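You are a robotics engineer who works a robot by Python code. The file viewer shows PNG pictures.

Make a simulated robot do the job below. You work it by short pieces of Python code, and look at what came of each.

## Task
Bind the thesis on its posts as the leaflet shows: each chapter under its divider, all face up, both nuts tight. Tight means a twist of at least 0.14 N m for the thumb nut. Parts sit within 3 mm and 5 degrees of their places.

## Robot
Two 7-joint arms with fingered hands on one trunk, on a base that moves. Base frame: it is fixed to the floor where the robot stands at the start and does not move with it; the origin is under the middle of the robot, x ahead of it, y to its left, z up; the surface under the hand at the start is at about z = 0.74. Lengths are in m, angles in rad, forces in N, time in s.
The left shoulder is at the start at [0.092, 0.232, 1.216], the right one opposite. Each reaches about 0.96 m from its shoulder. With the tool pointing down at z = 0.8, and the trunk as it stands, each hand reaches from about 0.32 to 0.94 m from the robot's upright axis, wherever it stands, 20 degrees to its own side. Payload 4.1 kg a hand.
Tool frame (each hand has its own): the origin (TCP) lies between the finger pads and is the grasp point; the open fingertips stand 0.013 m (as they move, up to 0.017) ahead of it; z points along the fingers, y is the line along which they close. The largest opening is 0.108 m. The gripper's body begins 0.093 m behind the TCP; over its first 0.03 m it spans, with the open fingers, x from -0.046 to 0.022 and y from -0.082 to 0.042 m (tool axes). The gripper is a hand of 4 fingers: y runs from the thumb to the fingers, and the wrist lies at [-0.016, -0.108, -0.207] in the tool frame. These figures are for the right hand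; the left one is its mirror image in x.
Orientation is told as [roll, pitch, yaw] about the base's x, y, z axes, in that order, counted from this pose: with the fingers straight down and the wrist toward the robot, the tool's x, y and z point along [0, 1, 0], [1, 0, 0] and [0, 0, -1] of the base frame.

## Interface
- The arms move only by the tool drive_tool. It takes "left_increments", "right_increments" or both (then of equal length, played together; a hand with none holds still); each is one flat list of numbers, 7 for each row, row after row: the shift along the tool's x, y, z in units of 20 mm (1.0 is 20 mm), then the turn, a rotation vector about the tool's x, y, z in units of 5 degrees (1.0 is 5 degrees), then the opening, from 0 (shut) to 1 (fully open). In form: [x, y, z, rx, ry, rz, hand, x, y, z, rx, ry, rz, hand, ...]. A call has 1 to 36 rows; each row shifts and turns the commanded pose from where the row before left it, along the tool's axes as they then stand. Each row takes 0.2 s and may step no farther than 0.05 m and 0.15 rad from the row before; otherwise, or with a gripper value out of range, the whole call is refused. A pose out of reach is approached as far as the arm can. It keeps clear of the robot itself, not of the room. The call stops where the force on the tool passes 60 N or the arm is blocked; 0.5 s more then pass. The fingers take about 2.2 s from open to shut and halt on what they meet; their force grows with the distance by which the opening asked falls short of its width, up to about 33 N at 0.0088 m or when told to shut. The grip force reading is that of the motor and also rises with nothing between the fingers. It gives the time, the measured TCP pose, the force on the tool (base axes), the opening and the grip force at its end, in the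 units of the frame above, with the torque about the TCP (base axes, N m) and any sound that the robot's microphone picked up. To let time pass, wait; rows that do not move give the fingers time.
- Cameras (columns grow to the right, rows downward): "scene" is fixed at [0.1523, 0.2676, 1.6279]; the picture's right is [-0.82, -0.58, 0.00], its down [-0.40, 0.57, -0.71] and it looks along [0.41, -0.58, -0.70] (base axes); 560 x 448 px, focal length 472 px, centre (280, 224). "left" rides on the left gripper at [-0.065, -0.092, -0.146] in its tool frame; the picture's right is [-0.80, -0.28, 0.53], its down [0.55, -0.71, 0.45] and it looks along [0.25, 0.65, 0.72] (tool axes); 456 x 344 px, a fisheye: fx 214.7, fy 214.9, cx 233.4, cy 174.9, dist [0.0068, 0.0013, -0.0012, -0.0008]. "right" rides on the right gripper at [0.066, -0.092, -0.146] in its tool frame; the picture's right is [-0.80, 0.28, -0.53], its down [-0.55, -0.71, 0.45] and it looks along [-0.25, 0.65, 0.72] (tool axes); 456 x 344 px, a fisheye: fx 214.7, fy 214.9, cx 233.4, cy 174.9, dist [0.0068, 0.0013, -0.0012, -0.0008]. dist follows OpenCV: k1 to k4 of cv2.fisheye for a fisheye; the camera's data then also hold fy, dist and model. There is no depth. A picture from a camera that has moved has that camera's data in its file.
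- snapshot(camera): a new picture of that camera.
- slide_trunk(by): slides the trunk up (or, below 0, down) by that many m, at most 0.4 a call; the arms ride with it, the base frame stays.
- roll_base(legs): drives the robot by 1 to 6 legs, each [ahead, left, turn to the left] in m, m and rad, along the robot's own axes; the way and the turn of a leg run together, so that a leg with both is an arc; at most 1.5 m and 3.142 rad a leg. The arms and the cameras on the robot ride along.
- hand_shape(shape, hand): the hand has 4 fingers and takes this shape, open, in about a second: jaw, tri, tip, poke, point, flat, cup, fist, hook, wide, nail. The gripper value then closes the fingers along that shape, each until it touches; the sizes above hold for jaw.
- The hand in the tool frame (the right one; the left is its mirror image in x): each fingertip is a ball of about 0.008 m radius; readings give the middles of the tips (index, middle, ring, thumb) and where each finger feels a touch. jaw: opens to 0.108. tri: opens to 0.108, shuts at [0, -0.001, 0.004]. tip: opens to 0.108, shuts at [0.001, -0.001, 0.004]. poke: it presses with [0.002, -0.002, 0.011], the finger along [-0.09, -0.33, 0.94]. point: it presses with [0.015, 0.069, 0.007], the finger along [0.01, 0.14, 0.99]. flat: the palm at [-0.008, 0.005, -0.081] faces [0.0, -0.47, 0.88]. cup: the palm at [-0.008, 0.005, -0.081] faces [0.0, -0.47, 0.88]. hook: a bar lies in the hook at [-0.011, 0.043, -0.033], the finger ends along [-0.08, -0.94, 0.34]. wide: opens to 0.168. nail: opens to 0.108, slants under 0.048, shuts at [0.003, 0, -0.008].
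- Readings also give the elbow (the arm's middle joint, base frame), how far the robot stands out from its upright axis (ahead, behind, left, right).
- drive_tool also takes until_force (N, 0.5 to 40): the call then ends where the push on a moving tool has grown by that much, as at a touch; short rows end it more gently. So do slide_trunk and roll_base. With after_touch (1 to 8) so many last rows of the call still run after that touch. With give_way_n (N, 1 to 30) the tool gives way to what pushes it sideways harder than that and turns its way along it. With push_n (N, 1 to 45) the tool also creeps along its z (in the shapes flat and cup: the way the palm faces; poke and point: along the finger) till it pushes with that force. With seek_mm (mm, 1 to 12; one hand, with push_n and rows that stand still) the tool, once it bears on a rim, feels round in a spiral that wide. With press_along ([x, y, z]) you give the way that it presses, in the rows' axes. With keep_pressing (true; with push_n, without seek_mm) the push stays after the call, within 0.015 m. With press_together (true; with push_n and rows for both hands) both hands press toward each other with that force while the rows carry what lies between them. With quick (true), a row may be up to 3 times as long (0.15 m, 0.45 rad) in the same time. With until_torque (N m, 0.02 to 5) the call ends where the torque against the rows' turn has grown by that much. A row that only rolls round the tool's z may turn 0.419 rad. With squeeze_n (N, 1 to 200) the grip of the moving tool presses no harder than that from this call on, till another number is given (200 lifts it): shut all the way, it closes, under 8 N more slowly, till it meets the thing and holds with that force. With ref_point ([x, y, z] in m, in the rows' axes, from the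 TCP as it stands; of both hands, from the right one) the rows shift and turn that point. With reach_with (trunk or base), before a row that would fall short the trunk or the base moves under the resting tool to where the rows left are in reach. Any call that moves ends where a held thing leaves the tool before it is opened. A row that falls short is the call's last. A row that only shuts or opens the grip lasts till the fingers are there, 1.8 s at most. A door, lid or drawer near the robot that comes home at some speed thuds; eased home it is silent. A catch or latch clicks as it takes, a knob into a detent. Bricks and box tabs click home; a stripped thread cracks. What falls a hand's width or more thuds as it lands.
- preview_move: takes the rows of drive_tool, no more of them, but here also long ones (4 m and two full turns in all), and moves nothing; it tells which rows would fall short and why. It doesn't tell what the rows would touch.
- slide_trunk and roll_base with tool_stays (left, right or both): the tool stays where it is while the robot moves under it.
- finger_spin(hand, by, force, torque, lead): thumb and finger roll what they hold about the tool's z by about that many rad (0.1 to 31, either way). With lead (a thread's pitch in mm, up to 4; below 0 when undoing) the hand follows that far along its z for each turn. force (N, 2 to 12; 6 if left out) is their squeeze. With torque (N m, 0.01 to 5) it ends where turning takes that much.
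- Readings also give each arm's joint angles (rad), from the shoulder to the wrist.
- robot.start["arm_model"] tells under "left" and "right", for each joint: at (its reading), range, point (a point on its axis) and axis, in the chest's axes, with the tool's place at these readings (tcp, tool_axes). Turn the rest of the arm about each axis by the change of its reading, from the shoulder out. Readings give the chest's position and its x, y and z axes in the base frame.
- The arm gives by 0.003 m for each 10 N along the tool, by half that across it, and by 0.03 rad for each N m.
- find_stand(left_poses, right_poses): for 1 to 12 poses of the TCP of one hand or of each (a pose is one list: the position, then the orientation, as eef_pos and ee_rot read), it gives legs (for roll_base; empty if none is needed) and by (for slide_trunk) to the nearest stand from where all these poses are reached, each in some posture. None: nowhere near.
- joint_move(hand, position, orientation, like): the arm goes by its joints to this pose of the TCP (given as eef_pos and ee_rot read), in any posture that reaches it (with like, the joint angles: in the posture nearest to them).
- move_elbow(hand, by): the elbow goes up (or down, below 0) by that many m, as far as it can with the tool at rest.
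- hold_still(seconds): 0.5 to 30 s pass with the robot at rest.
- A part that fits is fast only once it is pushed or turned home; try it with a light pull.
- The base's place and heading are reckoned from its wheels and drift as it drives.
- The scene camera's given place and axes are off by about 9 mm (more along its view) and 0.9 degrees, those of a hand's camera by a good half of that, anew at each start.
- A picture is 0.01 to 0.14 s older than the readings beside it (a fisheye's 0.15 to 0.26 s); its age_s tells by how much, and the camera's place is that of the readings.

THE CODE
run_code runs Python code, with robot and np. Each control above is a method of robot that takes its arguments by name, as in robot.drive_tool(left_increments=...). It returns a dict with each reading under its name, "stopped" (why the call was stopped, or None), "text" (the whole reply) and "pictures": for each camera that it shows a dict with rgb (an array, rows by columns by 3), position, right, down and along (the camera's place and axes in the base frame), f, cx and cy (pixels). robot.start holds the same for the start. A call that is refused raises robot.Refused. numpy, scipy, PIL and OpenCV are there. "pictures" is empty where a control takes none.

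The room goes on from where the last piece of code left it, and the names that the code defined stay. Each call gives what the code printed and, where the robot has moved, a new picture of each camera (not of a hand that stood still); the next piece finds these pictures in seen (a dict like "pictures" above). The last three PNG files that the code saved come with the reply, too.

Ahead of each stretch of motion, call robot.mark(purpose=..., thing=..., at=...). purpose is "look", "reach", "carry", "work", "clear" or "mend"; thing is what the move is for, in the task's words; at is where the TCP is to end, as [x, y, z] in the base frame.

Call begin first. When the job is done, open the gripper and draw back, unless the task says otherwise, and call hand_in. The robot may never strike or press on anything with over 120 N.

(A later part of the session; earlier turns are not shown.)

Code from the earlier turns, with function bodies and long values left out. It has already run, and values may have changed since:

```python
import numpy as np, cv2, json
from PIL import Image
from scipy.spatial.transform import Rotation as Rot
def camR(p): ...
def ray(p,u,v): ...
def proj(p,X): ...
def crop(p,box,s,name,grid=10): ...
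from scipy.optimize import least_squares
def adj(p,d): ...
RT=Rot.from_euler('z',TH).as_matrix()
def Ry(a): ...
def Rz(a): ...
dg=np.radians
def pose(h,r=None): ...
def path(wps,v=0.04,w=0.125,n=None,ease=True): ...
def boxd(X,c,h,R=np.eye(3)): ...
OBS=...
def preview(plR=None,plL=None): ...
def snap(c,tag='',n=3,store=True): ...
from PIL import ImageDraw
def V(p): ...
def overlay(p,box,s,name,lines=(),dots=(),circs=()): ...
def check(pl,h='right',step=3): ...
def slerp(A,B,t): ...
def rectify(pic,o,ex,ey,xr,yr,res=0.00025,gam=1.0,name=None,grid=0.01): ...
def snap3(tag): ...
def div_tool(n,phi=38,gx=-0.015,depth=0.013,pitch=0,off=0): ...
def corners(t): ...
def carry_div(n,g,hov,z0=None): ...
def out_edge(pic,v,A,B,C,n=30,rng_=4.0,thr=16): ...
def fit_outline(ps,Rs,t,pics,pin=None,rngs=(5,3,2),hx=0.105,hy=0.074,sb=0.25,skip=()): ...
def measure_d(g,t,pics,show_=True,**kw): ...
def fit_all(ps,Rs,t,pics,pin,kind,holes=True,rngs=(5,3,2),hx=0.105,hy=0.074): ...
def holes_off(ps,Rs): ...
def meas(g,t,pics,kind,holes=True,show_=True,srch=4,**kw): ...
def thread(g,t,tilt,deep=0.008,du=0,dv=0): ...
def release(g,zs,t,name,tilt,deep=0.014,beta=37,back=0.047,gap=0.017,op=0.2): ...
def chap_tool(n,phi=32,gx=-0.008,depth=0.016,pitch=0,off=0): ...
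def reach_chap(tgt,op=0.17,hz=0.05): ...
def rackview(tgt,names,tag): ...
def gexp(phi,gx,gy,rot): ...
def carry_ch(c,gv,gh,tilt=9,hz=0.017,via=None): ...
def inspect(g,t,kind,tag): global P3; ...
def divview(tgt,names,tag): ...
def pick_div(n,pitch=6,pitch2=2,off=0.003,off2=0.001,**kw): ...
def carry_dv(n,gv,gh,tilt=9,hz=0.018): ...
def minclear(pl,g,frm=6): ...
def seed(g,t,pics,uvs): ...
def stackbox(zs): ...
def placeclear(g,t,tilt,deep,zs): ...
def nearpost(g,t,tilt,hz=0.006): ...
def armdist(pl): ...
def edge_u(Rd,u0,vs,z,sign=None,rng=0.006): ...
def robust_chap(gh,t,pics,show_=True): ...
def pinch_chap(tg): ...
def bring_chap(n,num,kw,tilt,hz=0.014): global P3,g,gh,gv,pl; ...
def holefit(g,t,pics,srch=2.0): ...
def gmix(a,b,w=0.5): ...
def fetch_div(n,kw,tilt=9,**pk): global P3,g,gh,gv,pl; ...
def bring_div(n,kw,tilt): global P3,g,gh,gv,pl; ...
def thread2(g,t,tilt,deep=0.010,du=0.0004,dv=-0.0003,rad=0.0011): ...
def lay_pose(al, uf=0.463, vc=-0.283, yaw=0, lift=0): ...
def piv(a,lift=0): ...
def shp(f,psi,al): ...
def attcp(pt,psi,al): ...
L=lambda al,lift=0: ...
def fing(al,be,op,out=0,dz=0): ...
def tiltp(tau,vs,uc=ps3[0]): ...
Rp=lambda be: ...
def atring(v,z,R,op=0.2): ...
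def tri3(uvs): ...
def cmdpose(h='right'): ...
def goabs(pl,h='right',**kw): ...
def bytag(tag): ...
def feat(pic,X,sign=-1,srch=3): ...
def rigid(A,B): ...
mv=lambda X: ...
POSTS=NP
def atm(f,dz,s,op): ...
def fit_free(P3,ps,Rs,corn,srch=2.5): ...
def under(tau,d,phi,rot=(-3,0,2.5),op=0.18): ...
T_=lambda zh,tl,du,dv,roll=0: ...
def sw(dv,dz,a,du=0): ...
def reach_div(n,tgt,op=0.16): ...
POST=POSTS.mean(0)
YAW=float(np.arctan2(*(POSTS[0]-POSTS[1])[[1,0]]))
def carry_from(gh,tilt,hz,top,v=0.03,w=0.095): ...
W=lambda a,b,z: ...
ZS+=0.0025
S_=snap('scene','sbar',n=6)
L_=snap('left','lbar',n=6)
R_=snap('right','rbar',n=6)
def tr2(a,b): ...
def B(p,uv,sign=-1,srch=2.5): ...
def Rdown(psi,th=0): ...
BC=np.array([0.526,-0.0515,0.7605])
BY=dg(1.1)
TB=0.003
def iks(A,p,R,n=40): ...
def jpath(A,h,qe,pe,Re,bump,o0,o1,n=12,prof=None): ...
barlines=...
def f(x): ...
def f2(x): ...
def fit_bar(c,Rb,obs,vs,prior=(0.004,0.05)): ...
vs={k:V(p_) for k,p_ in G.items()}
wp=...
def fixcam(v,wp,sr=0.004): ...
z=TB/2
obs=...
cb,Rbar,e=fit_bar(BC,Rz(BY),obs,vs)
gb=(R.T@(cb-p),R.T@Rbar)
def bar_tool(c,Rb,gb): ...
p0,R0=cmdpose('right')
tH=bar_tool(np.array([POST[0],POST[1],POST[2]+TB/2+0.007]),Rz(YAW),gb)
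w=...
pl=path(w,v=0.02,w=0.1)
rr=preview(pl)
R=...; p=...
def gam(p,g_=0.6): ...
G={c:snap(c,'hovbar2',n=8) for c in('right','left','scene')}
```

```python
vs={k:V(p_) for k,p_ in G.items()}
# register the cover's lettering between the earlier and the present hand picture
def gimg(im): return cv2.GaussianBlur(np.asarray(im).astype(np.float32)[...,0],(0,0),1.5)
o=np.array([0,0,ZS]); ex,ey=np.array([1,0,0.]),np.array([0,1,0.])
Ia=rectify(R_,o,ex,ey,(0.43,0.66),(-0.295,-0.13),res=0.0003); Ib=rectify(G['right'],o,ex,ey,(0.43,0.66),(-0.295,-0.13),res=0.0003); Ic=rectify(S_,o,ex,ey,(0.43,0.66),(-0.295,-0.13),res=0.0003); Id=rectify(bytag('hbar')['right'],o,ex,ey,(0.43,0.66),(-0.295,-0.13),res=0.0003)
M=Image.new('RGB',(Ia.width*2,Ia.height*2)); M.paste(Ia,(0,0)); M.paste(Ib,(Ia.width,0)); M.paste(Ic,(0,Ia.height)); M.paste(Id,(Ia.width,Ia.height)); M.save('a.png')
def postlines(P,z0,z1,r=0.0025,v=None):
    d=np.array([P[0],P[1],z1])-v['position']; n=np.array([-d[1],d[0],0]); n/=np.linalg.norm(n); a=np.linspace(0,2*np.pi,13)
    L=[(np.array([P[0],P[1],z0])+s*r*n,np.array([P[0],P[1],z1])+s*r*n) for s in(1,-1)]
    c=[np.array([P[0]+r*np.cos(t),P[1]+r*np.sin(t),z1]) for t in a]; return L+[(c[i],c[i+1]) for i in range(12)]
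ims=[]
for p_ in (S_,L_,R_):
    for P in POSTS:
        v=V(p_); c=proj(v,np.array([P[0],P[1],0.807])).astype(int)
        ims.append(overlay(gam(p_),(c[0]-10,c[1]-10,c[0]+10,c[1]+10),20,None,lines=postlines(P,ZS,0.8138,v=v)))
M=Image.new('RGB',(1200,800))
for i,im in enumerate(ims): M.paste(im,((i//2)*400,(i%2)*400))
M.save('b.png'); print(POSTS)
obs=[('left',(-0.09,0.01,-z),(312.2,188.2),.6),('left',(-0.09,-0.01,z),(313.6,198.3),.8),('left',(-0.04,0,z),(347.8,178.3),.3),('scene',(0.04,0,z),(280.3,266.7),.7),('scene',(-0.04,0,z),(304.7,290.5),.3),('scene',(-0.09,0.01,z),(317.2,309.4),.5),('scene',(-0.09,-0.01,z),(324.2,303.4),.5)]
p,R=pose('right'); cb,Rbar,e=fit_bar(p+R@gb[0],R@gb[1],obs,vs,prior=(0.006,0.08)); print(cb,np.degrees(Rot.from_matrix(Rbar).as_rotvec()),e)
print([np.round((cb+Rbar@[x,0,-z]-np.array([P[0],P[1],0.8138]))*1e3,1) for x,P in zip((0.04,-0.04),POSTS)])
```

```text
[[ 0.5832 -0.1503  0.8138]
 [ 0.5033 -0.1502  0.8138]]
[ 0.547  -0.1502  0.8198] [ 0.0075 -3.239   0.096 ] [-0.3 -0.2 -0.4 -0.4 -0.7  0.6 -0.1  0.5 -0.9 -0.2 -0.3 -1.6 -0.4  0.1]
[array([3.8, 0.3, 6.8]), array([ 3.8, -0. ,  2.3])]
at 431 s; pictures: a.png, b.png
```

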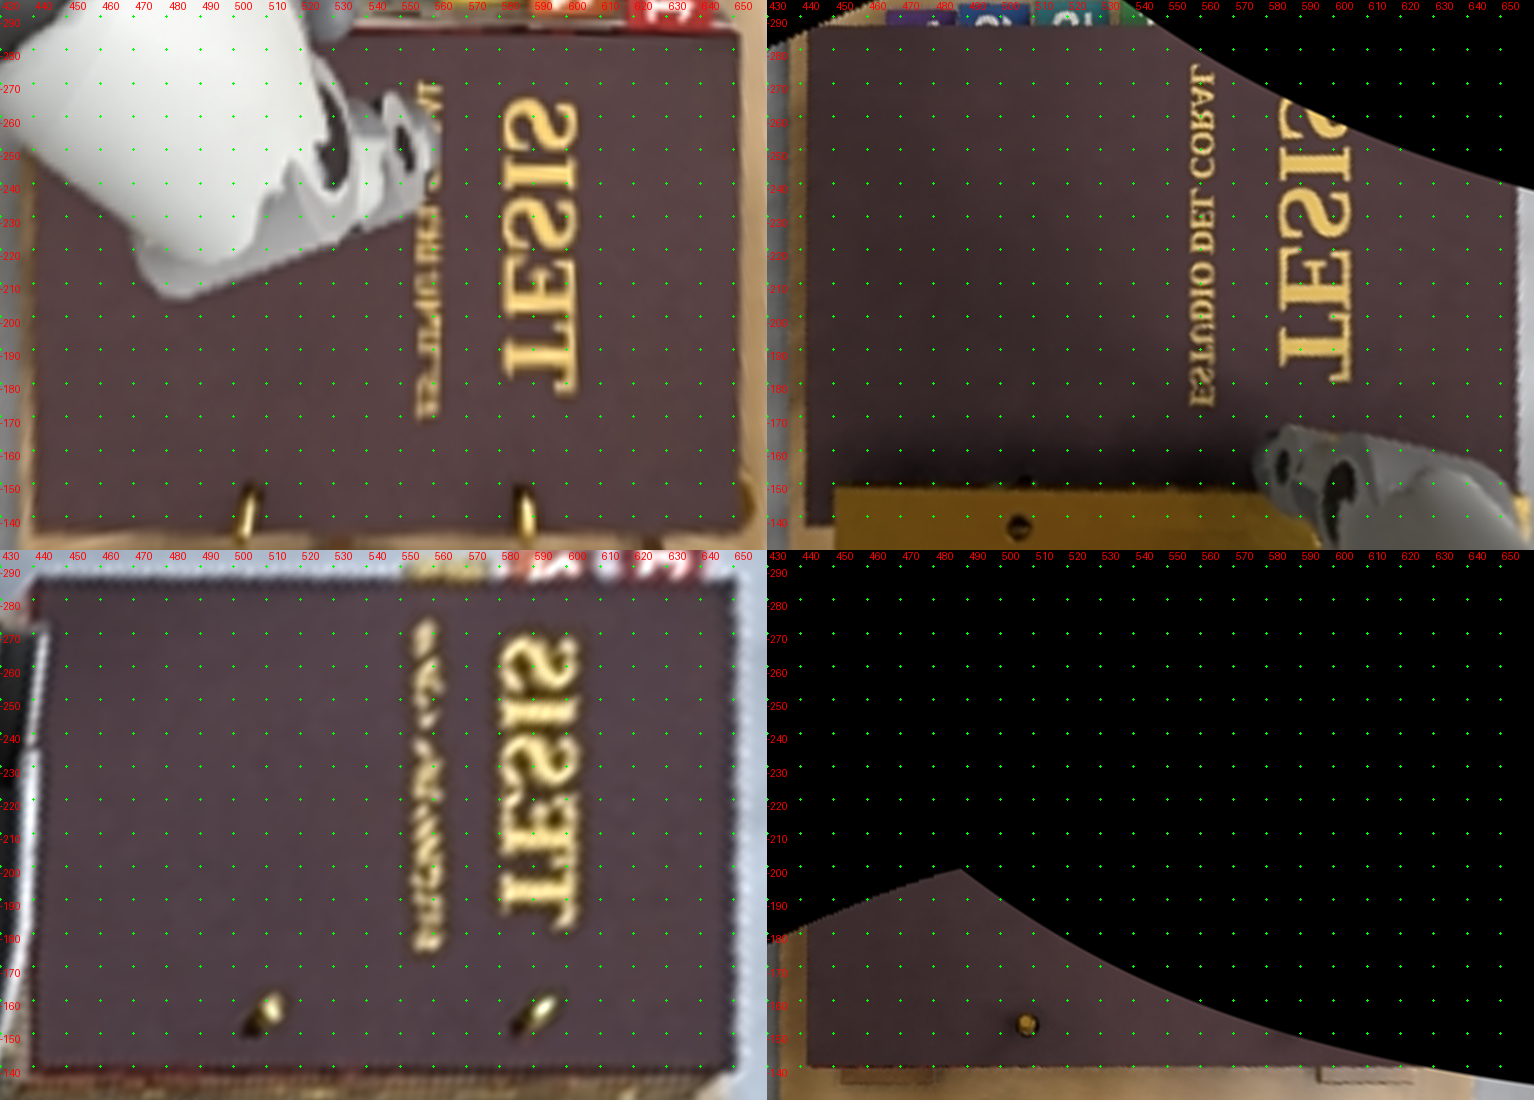

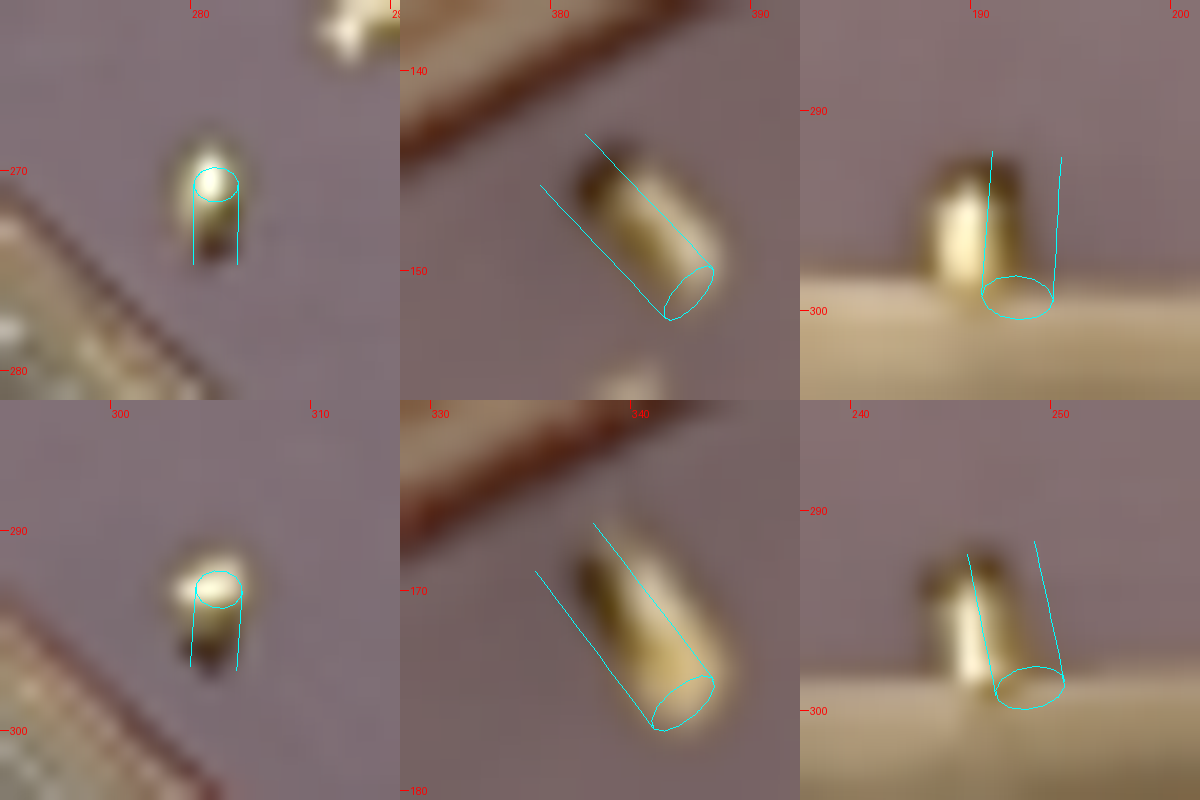

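```python
def edge_grad(pic,v,A,B,n=24,rg=2.5,ch=None):
    X=np.linspace(A,B,n); uv=proj(v,X); d=proj(v,X+(B-A)*1e-3)-uv; d/=np.linalg.norm(d,axis=1)[:,None]; nn=np.c_[-d[:,1],d[:,0]]
    s=np.arange(-rg-1,rg+1.01,0.125); F=cv2.GaussianBlur(pic['f32'],(0,0),0.6); pr=0
    for o in(-1,0,1):
        xy=uv[:,None]+s[None,:,None]*nn[:,None]+o*d[:,None]; pr=pr+cv2.remap(F,xy[...,0].astype(np.float32),xy[...,1].astype(np.float32),cv2.INTER_CUBIC)/3
    gq=np.linalg.norm(pr[:,8:]-pr[:,:-8],axis=2); sm=s[4:-4]; out=[]
    for k in range(n):
        j=np.argmax(gq[k])
        if 3<j<len(sm)-4 and gq[k,j]>5:
            w_=np.maximum(gq[k]-0.7*gq[k,j],0)*(np.abs(sm-sm[j])<1); out.append(uv[k]+nn[k]*(w_@sm/w_.sum()))
    return np.array(out)
def joint(G,cb,Rbar,pts,cpts,bedges,cedges,x0=None,it=3):
    v0={k:V(p_) for k,p_ in G.items()}; x=np.zeros(16) if x0 is None else x0.copy(); C0=np.array([0.5443,-0.2125,0.8005])
    def unpack(x):
        vs=dict(v0); vs['right']=adj(v0['right'],x[6:12]); Rr=Rot.from_rotvec(x[3:6]).as_matrix()@Rbar
        return vs,(lambda X:cb+x[:3]+Rr@np.array(X)),(lambda X:C0+x[12:15]+Rz(x[15])@np.array(X)),Rr
    for i in range(it+1):
        vs,Tb,Tc,Rr=unpack(x); E=[]
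        if i>0:
            for w_,LL in((0,bedges),(1,cedges)):
                for k,A,B_ in LL:
                    T=(Tb,Tc)[w_]; uv=edge_grad(G[k],vs[k],T(A),T(B_),rg=2.2 if i==1 else 1.6)
                    if len(uv)>4: E.append((w_,k,A,B_,np.array([camR(vs[k])@ray(vs[k],*q)[1] for q in uv])))
        def f(x,split=False):
            vs,Tb,Tc,Rr=unpack(x); r=[np.concatenate([(proj(vs[k],Tb(X))-np.array(uv))/sg for k,X,uv,sg in pts]),np.concatenate([(proj(vs[k],Tc(X))-np.array(uv))/sg for k,X,uv,sg in cpts])]
            for w_,k,A,B_,D in E:
                T=(Tb,Tc)[w_]; v=vs[k]; n=np.cross(T(A)-v['position'],T(B_)-v['position']); r.append((D@(camR(v)@n)/np.linalg.norm(n)*v['f'])/1.0)
            r+=[x[:3]/0.006,x[3:6]/np.array([0.02,0.08,0.2]),x[6:9]/0.003,x[9:12]/0.005,x[12:15]/0.0015,[x[15]/0.01]]
            return r if split else np.concatenate(r)
        s=least_squares(f,x,x_scale=[1e-3]*3+[1e-2]*3+[1e-3]*3+[3e-3]*3+[1e-3]*3+[1e-2],loss='soft_l1',f_scale=1.0); x=s.x
    rs=f(x,True); vs,Tb,Tc,Rr=unpack(x)
    print('pts',np.round(rs[0],1),'\ncpts',np.round(rs[1],1)); print([(e[0],e[1][0],len(r_),round(float(np.mean(r_)),2),round(float(np.std(r_)),2)) for e,r_ in zip(E,rs[2:])])
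    print('bar',Tb((0,0,0)),np.degrees(Rot.from_matrix(Rr).as_rotvec()),'cover',Tc((0,0,0)),np.degrees(x[15]),'cam',np.round((vs['right']['position']-v0['right']['position'])*1e3,1),np.round(x[9:12]*1e3,1))
    print('bar holes (underside) - cover holes',[np.round((Tb((a,0,-z))-Tc((a,0.062,0)))*1e3,1) for a in(0.04,-0.04)],'cover holes',[Tc((a,0.062,0)) for a in(0.04,-0.04)])
    return x,vs,Tb,Tc,Rr
pts=obs+[('right',(-0.09,0.01,z),(122.0,136.6),.5),('right',(-0.09,-0.01,z),(107.3,149.5),.5),('right',(-0.04,0,z),(158.2,173.7),.3)]
cpts=[('right',(-0.105,0.074,0),(109.4,137.6),.5),('right',(-0.04,0.062,0),(153,183.7),1.0),('scene',(0.105,-0.074,0),(305.7,230.3),.7),('left',(-0.105,0.074,0),(294.6,185.0),1.0)]
bedges=[('right',(-0.085,0.01,z),(-0.055,0.01,z)),('right',(-0.03,0.01,z),(0.012,0.01,z)),('right',(-0.085,-0.01,z),(0.015,-0.01,z)),('scene',(-0.085,-0.01,z),(0.0,-0.01,z)),('scene',(-0.085,0.01,z),(0.0,0.01,z)),('left',(-0.085,0.01,-z),(0.01,0.01,-z))]
cedges=[('right',(-0.105,0.07,0),(-0.105,-0.05,0)),('right',(0.105,0.04,0),(0.105,-0.02,0)),('right',(-0.08,-0.074,0),(-0.01,-0.074,0)),('scene',(0.04,-0.074,0),(-0.06,-0.074,0)),('scene',(-0.1,0.074,0),(0.0,0.074,0)),('scene',(-0.105,0.07,0),(-0.105,0.02,0))]
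xj,vs,Tb,Tc,Rr=joint(G,cb,Rbar,pts,cpts,bedges,cedges)
def ov2(p_,v,box,s,lines,name=None):
    im=crop(p_,box,s,None); d=ImageDraw.Draw(im)
    for a,b in lines: d.line([tuple(q) for q in (proj(v,np.linspace(a,b,12))-box[:2]+.5)*s],fill=(0,255,255),width=1)
    if name: im.save(name)
    return im
def circ(c,r,Rm=np.eye(3),n=16):
    a=np.linspace(0,2*np.pi,n+1); P=[c+Rm@np.array([r*np.cos(t),r*np.sin(t),0]) for t in a]; return [(P[i],P[i+1]) for i in range(n)]
def barall(Tb,Tc,Rr):
    cs=[Tc((a*0.105,b*0.074,0)) for a,b in((1,1),(-1,1),(-1,-1),(1,-1))]
    return barlines(Tb((0,0,0)),Rr)[0]+[(cs[i],cs[(i+1)%4]) for i in range(4)]+sum([circ(Tb((a,0,z)),0.003,Rr)+circ(Tc((a,0.062,0)),0.0033) for a in(0.04,-0.04)],[])
LN=barall(Tb,Tc,Rr)
ov2(gam(G['right']),vs['right'],(0,125,300,344),5,LN,'a.png'); ov2(gam(G['left']),vs['left'],(285,115,425,225),9,LN,'b.png'); ov2(gam(G['scene']),vs['scene'],(255,225,375,325),10,LN,'c.png')
```

```text
pts [-0.3 -0.1 -0.5  0.1 -0.9  1.2  0.3  0.6 -1.   0.3 -0.9 -1.1 -0.8  0.5 -0.1  0.2 -0.2 -0.3  0.2  1.2] 
cpts [-0.6  0.3 -0.5  0.1  0.1  0.4 -0.2  0.2]
[(0, 'r', 24, 0.03, 0.05), (0, 'r', 24, -0.0, 0.11), (0, 'r', 24, 0.07, 0.17), (0, 's', 24, 0.45, 0.29), (0, 's', 24, -0.57, 0.18), (0, 'l', 24, 0.05, 0.42), (1, 'r', 24, -0.05, 0.14), (1, 'r', 24, -0.01, 0.06), (1, 'r', 23, 0.04, 0.15), (1, 's', 24, -0.18, 0.05), (1, 's', 24, -0.13, 0.1), (1, 's', 23, 0.29, 0.49)]
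bar [ 0.5465 -0.1502  0.8198] [-1.1166 -2.658  -0.7395] cover [ 0.5448 -0.2122  0.8002] -0.01480500044631577 cam [-2.6  1.1 -2.5] [ 0.6  2.6 -1.4]
bar holes (underside) - cover holes [array([ 1.7, -0.6, 20. ]), array([ 1.8,  0.4, 16.3])] cover holes [array([ 0.5848, -0.1502,  0.8002]), array([ 0.5048, -0.1502,  0.8002])]
at 431 s; pictures: a.png, b.png, c.png
```

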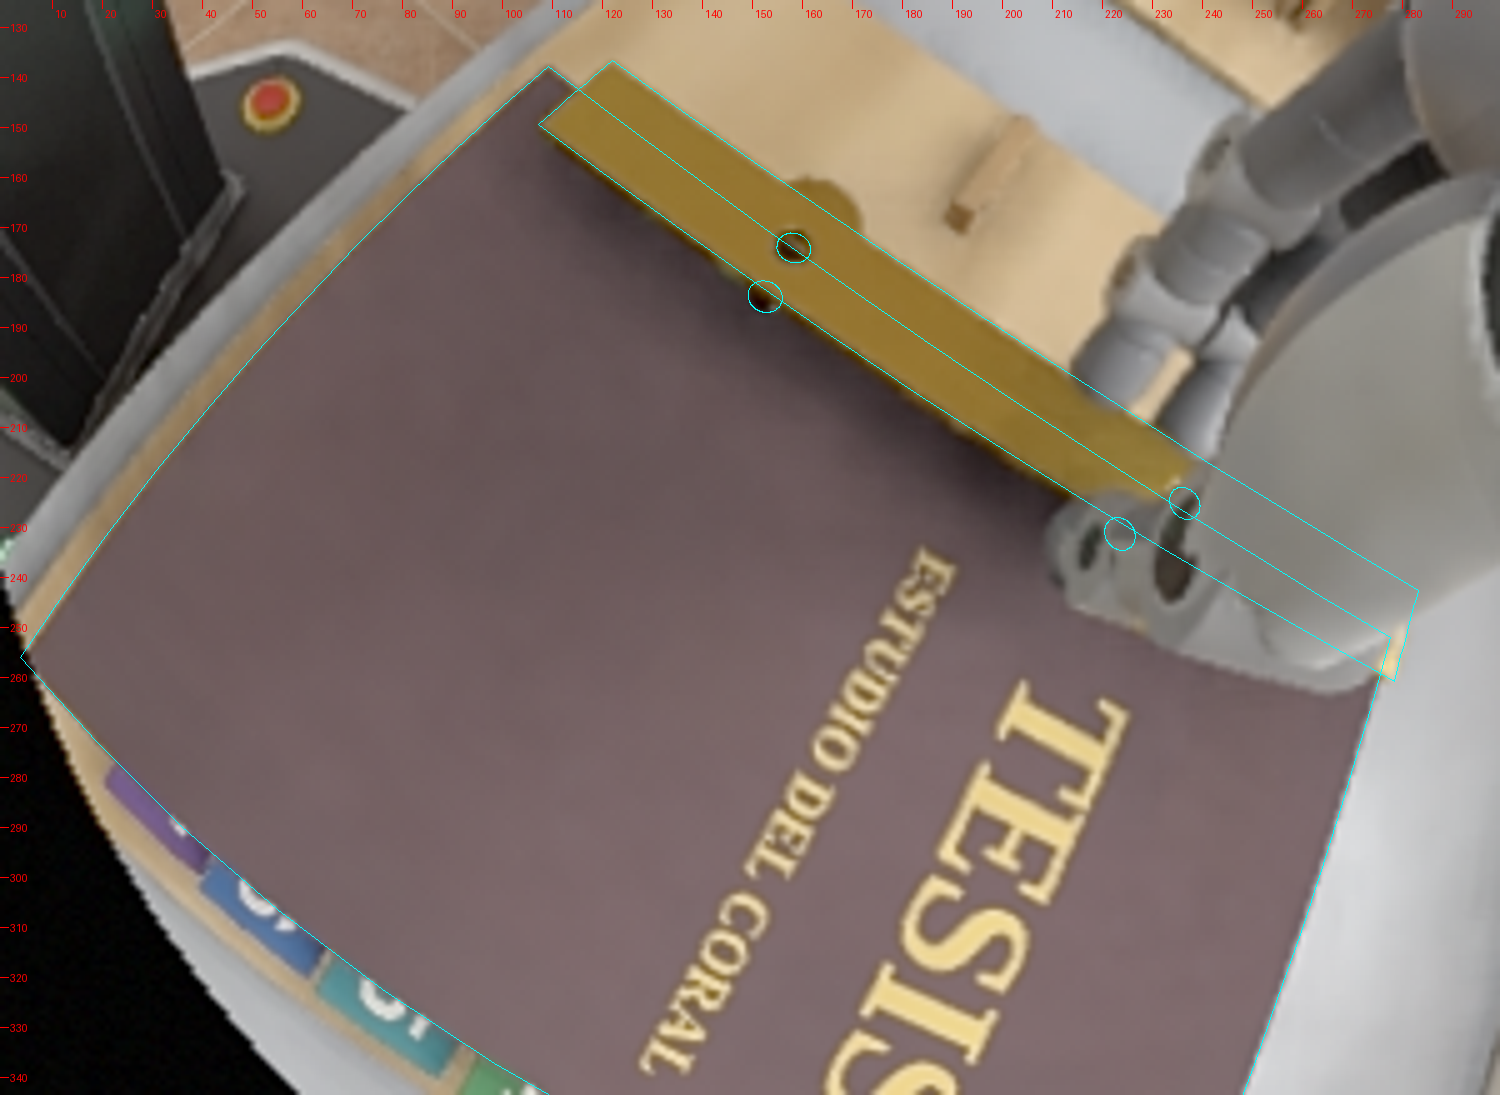

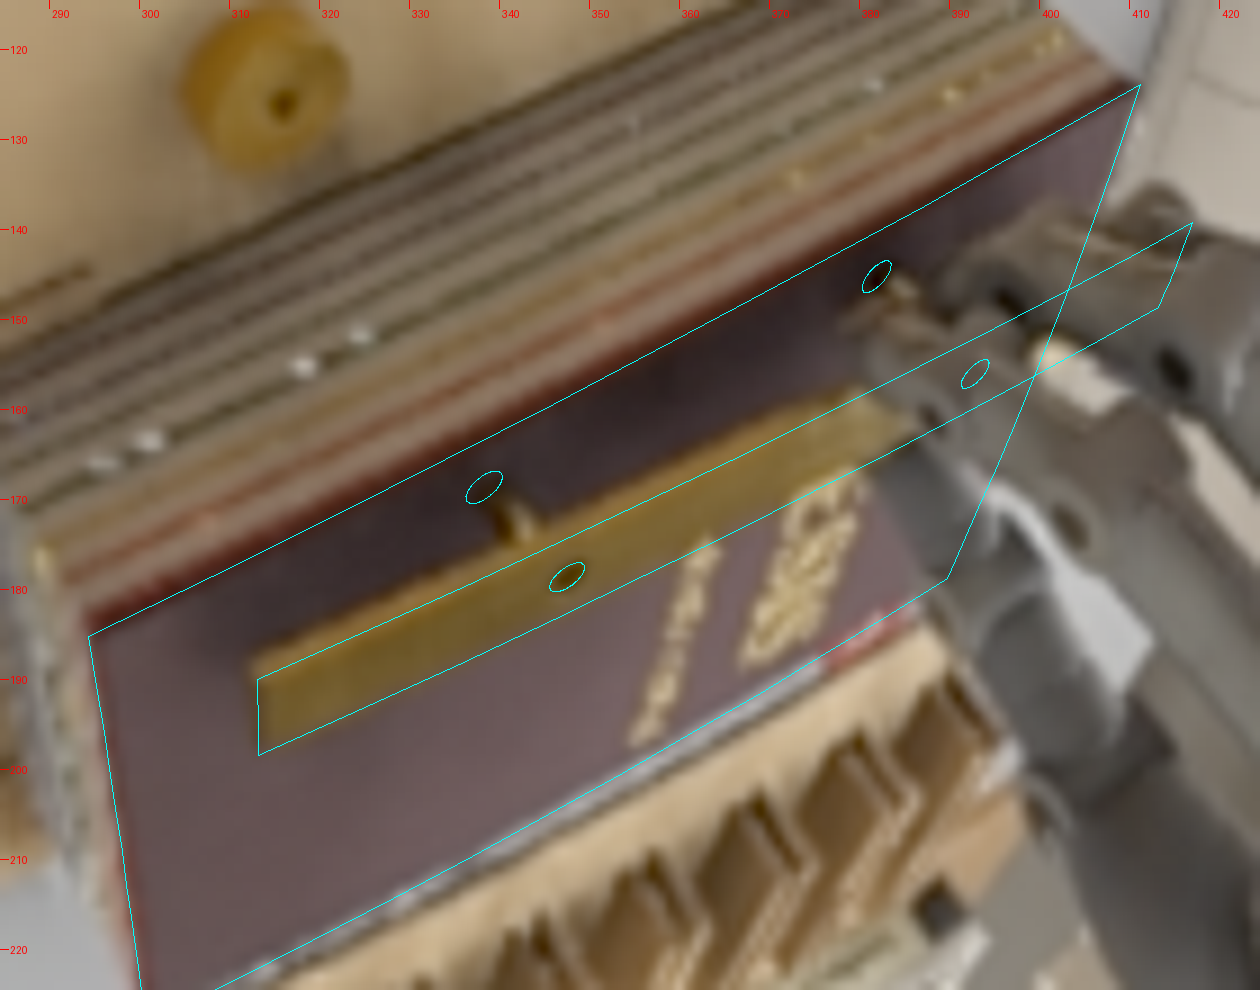

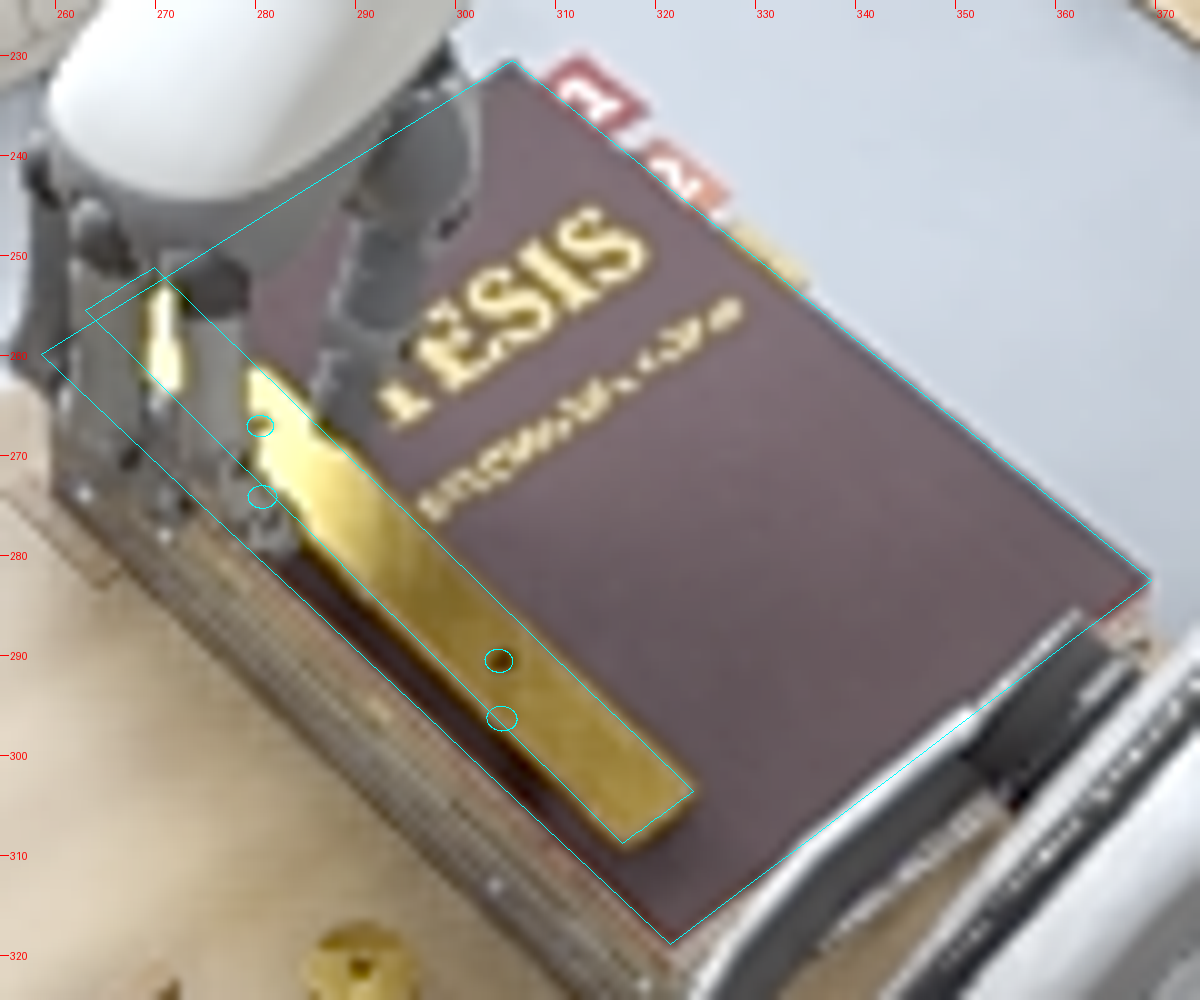

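```python
p,R=pose('right'); cbar=Tb((0,0,0)); gb=(R.T@(cbar-p),R.T@Rr)
Rw=Rz(dg(0.7))@Rr; cw=cbar+np.array([-0.0020,0.0001,0])
pt,Rt=bar_tool(cw,Rw,gb); z2=0.0027
W=lambda a,b,zz:(pt+np.array([a*1e-3,b*1e-3,zz*1e-3-z2]),Rt,0)
pl=[W(0,0,1.6),W(0,0,0.2)]+[W(1.0*np.cos(a),1.0*np.sin(a),-0.6-0.55*i) for i,a in enumerate(dg(np.arange(8)*90+45))]+[W(0,0,-5.5)]
r=goabs(pl,until_force=3)
G={c:snap(c,'thbar',n=5) for c in('right','left','scene')}
crop(gam(G['right']),(100,128,290,270),7,'a.png',grid=10); crop(gam(G['left']),(300,130,410,205),12,'b.png',grid=5); crop(gam(G['scene']),(265,250,332,320),14,'c.png',grid=5)
```

```text
t 433.4 stopped None heard None
right [ 0.5744 -0.1475  0.8203] err mm [-0.3  0.6  1.3] deg [0.25 0.37 0.05] F [-0.8, 0.2, -0.1] T [-0.01, -0.02, 0.02] open 0.016 16.0 q [0.152, 0.391, -0.312, 1.724, -2.124, 1.431, 2.162] touch [[0.0101, 0.0094, 0.0046], [-0.0088, 0.0085, 0.0046], [-0.027, 0.0062, 0.0005], [-0.001, -0.0117, 0.0028]]
at 433 s; pictures: scene, right, a.png, b.png, c.png
```

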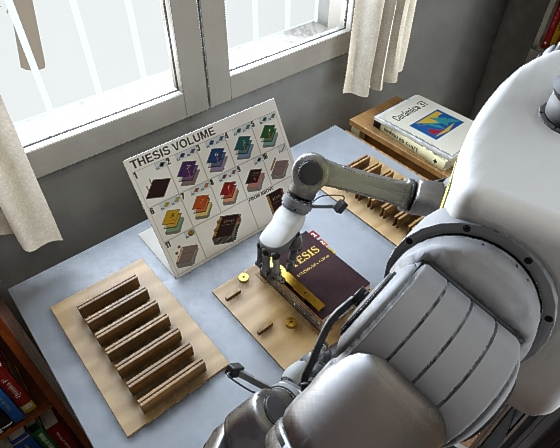

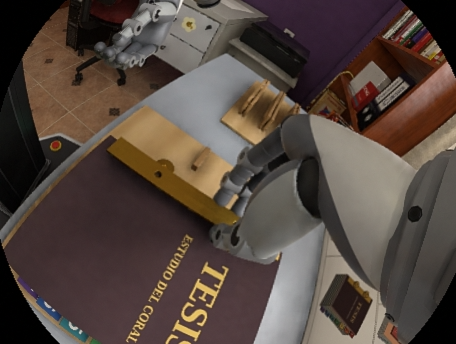

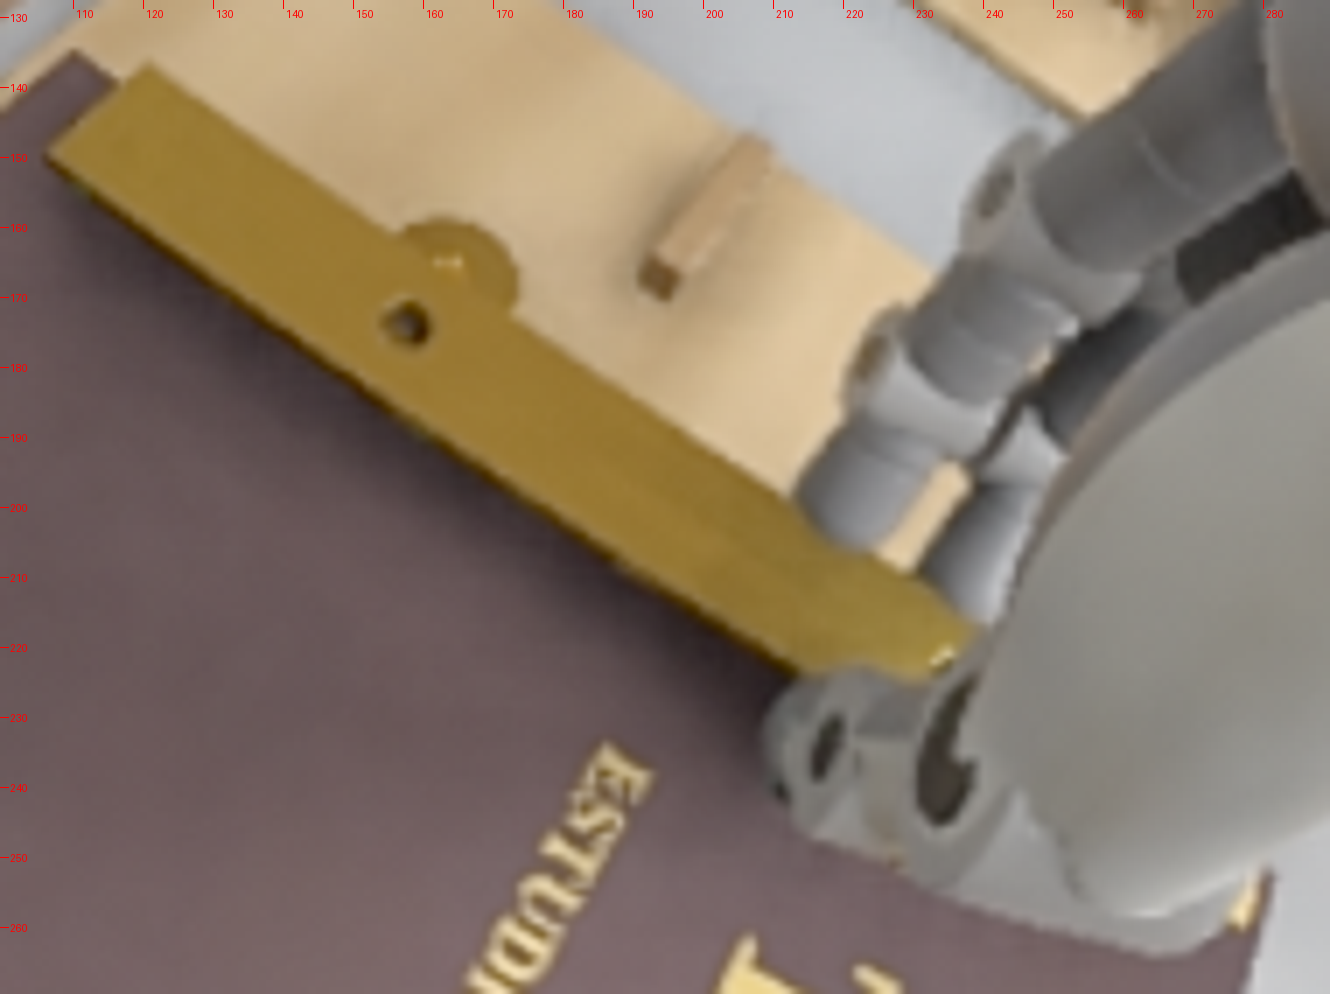

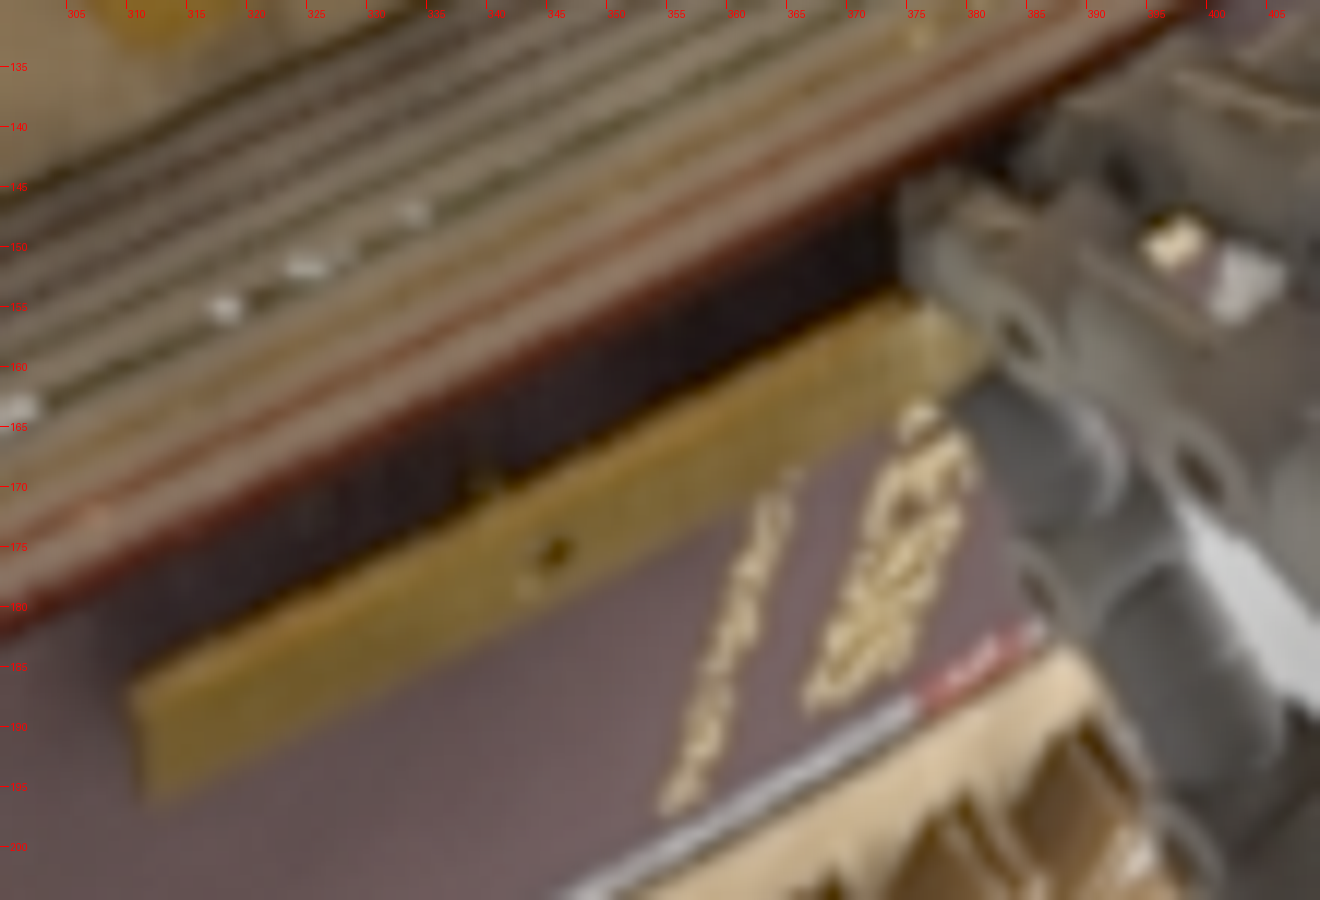

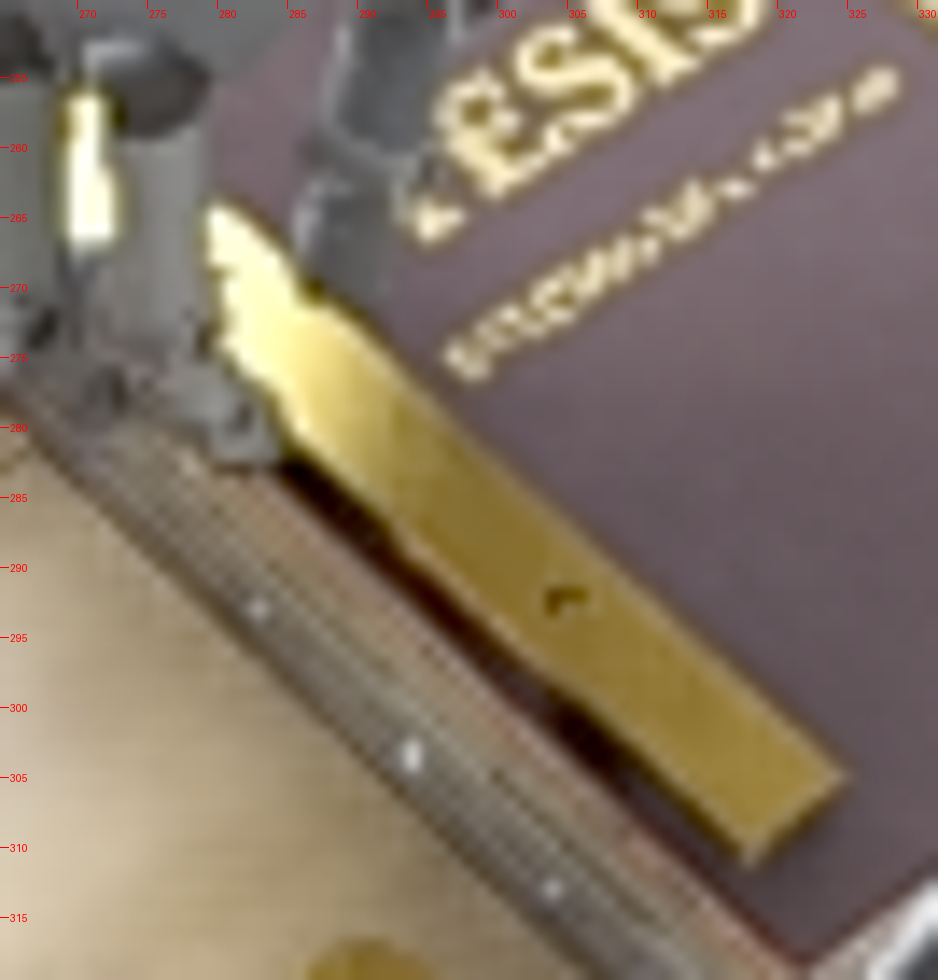

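```python
pts=[('left',(-0.09,0.01,-z),(310.3,186.4),.6),('left',(-0.09,-0.01,z),(311.6,196.6),.8),('left',(-0.04,0,z),(345.5,175.5),.5),('scene',(-0.04,0,z),(305.0,292.6),.5),('scene',(-0.09,0.01,z),(317.9,311.2),.5),('scene',(-0.09,-0.01,z),(325.0,305.0),.5),
 ('right',(-0.09,0.01,z),(121.0,136.2),.5),('right',(-0.09,-0.01,z),(106.2,149.2),.5),('right',(-0.04,0,z),(157.5,173.8),.4)]
cpts=[('right',(-0.105,0.074,0),(110.2,134.3),.5),('scene',(0.105,-0.074,0),(305.7,230.3),.7),('left',(-0.105,0.074,0),(294.6,185.0),1.0)]
p,R=pose('right'); x0=xj.copy(); x0[:6]=0
xj,vs,Tb,Tc,Rr=joint(G,p+R@gb[0],R@gb[1],pts,cpts,bedges,cedges,x0=x0)
print('pred',p+R@gb[0],np.degrees(Rot.from_matrix(R@gb[1]).as_rotvec()))
LN=barall(Tb,Tc,Rr)
def plines(v): return sum([circ(Tc((a,0.062,0.0136)),0.0025) for a in(0.04,-0.04)],[])
ov2(gam(G['right']),vs['right'],(140,158,180,192),24,circ(Tb((-0.04,0,z)),0.003)+plines(0),'a.png'); ov2(gam(G['left']),vs['left'],(325,160,365,190),24,LN+plines(0),'b.png'); crop(gam(G['right']),(145,160,175,190),30,'c.png',grid=5)
```

```text
pts [-1.6  0.8 -0.6  0.4 -1.8  1.3 -0.7 -0.4 -0.6 -2.3 -1.1 -0.5 -0.4  0.1 -0.3 -0.   0.7  0.7] 
cpts [-0.4  0.3  0.2  0.4 -0.5  0.5]
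[(0, 'r', 24, 0.04, 0.05), (0, 'r', 24, -0.01, 0.14), (0, 'r', 24, 0.05, 0.08), (0, 's', 24, 0.25, 0.04), (0, 's', 24, -0.37, 0.36), (0, 'l', 23, 0.11, 0.12), (1, 'r', 24, -0.03, 0.15), (1, 'r', 24, -0.02, 0.06), (1, 'r', 23, 0.04, 0.33), (1, 's', 24, -0.18, 0.08), (1, 's', 24, -0.11, 0.12), (1, 's', 22, 0.29, 0.52)]
bar [ 0.5452 -0.149   0.8139] [-1.0279 -1.2836  0.8408] cover [ 0.5443 -0.212   0.8006] -0.019520342330218772 cam [-0.7  1.5 -0.8] [ 0.5  1.5 -2.4]
bar holes (underside) - cover holes [array([ 1. ,  1.6, 12.7]), array([ 1. ,  0.4, 10.9])] cover holes [array([ 0.5843, -0.15  ,  0.8006]), array([ 0.5043, -0.15  ,  0.8006])]
pred [ 0.5442 -0.1496  0.8131] [-0.8451 -2.297   0.0064]
at 433 s; pictures: a.png, b.png, c.png
```

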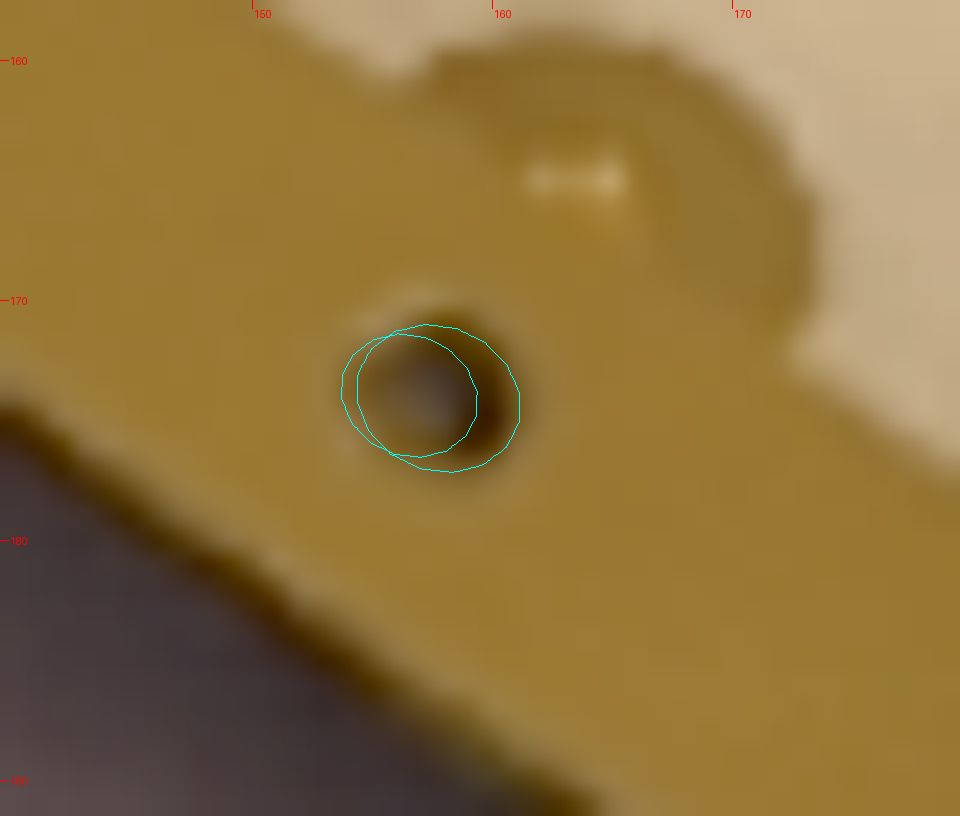

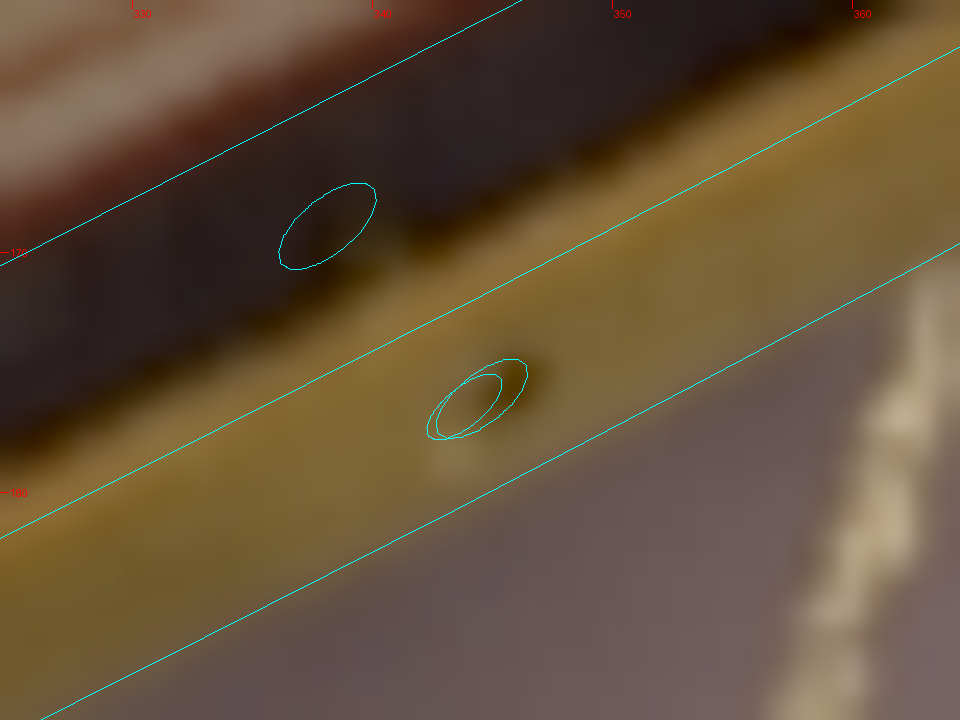

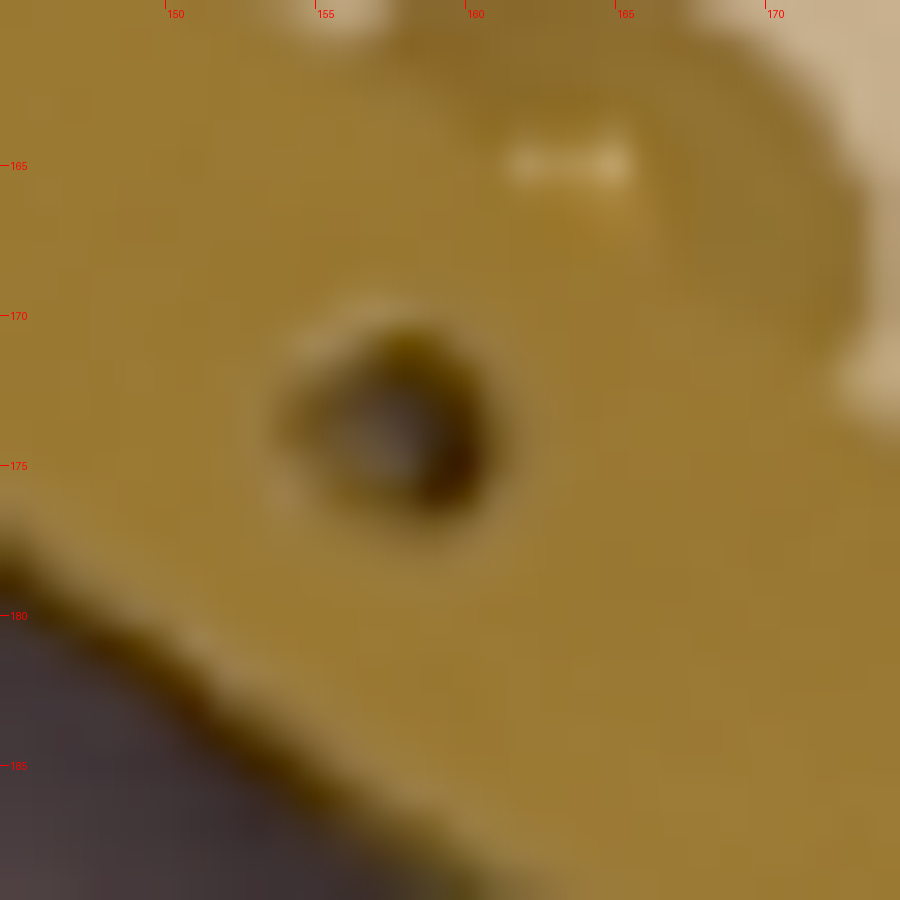

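```python
p,R=pose('right'); Rt=Rz(dg(-0.7))@R; pt=p+np.array([-0.0013,-0.0014,0])
W=lambda a,b,zz:(pt+np.array([a,b,zz])*1e-3,Rt,0)
pl=[W(0,0,0),W(-0.6,-0.6,-0.8),W(0.4,-0.6,-1.6),W(0.3,0.4,-2.4),W(-0.4,0.1,-3.4),W(0,0,-4.5),W(0,0,-5.5)]
r=goabs(pl,until_force=3)
G={c:snap(c,'thbar2',n=5) for c in('right','left','scene')}
crop(gam(G['right']),(100,128,290,270),7,'a.png',grid=10); crop(gam(G['left']),(300,130,410,205),12,'b.png',grid=5); crop(gam(G['scene']),(265,250,332,320),14,'c.png',grid=5)
```

```text
t 435.4 stopped None heard None
right [ 0.5735 -0.149   0.8156] err mm [ 0.3 -0.1  0.8] deg [-0.05 -0.06  0.07] F [0.0, 0.3, 0.1] T [-0.02, 0.01, 0.01] open 0.0163 16.0 q [0.143, 0.391, -0.312, 1.723, -2.129, 1.421, 2.162] touch [[0.0096, 0.0092, 0.0044], [-0.0092, 0.0082, 0.0038], [-0.0285, 0.0059, -0.0003], [-0.0004, -0.0126, 0.002]]
at 435 s; pictures: scene, right, a.png, b.png, c.png
```

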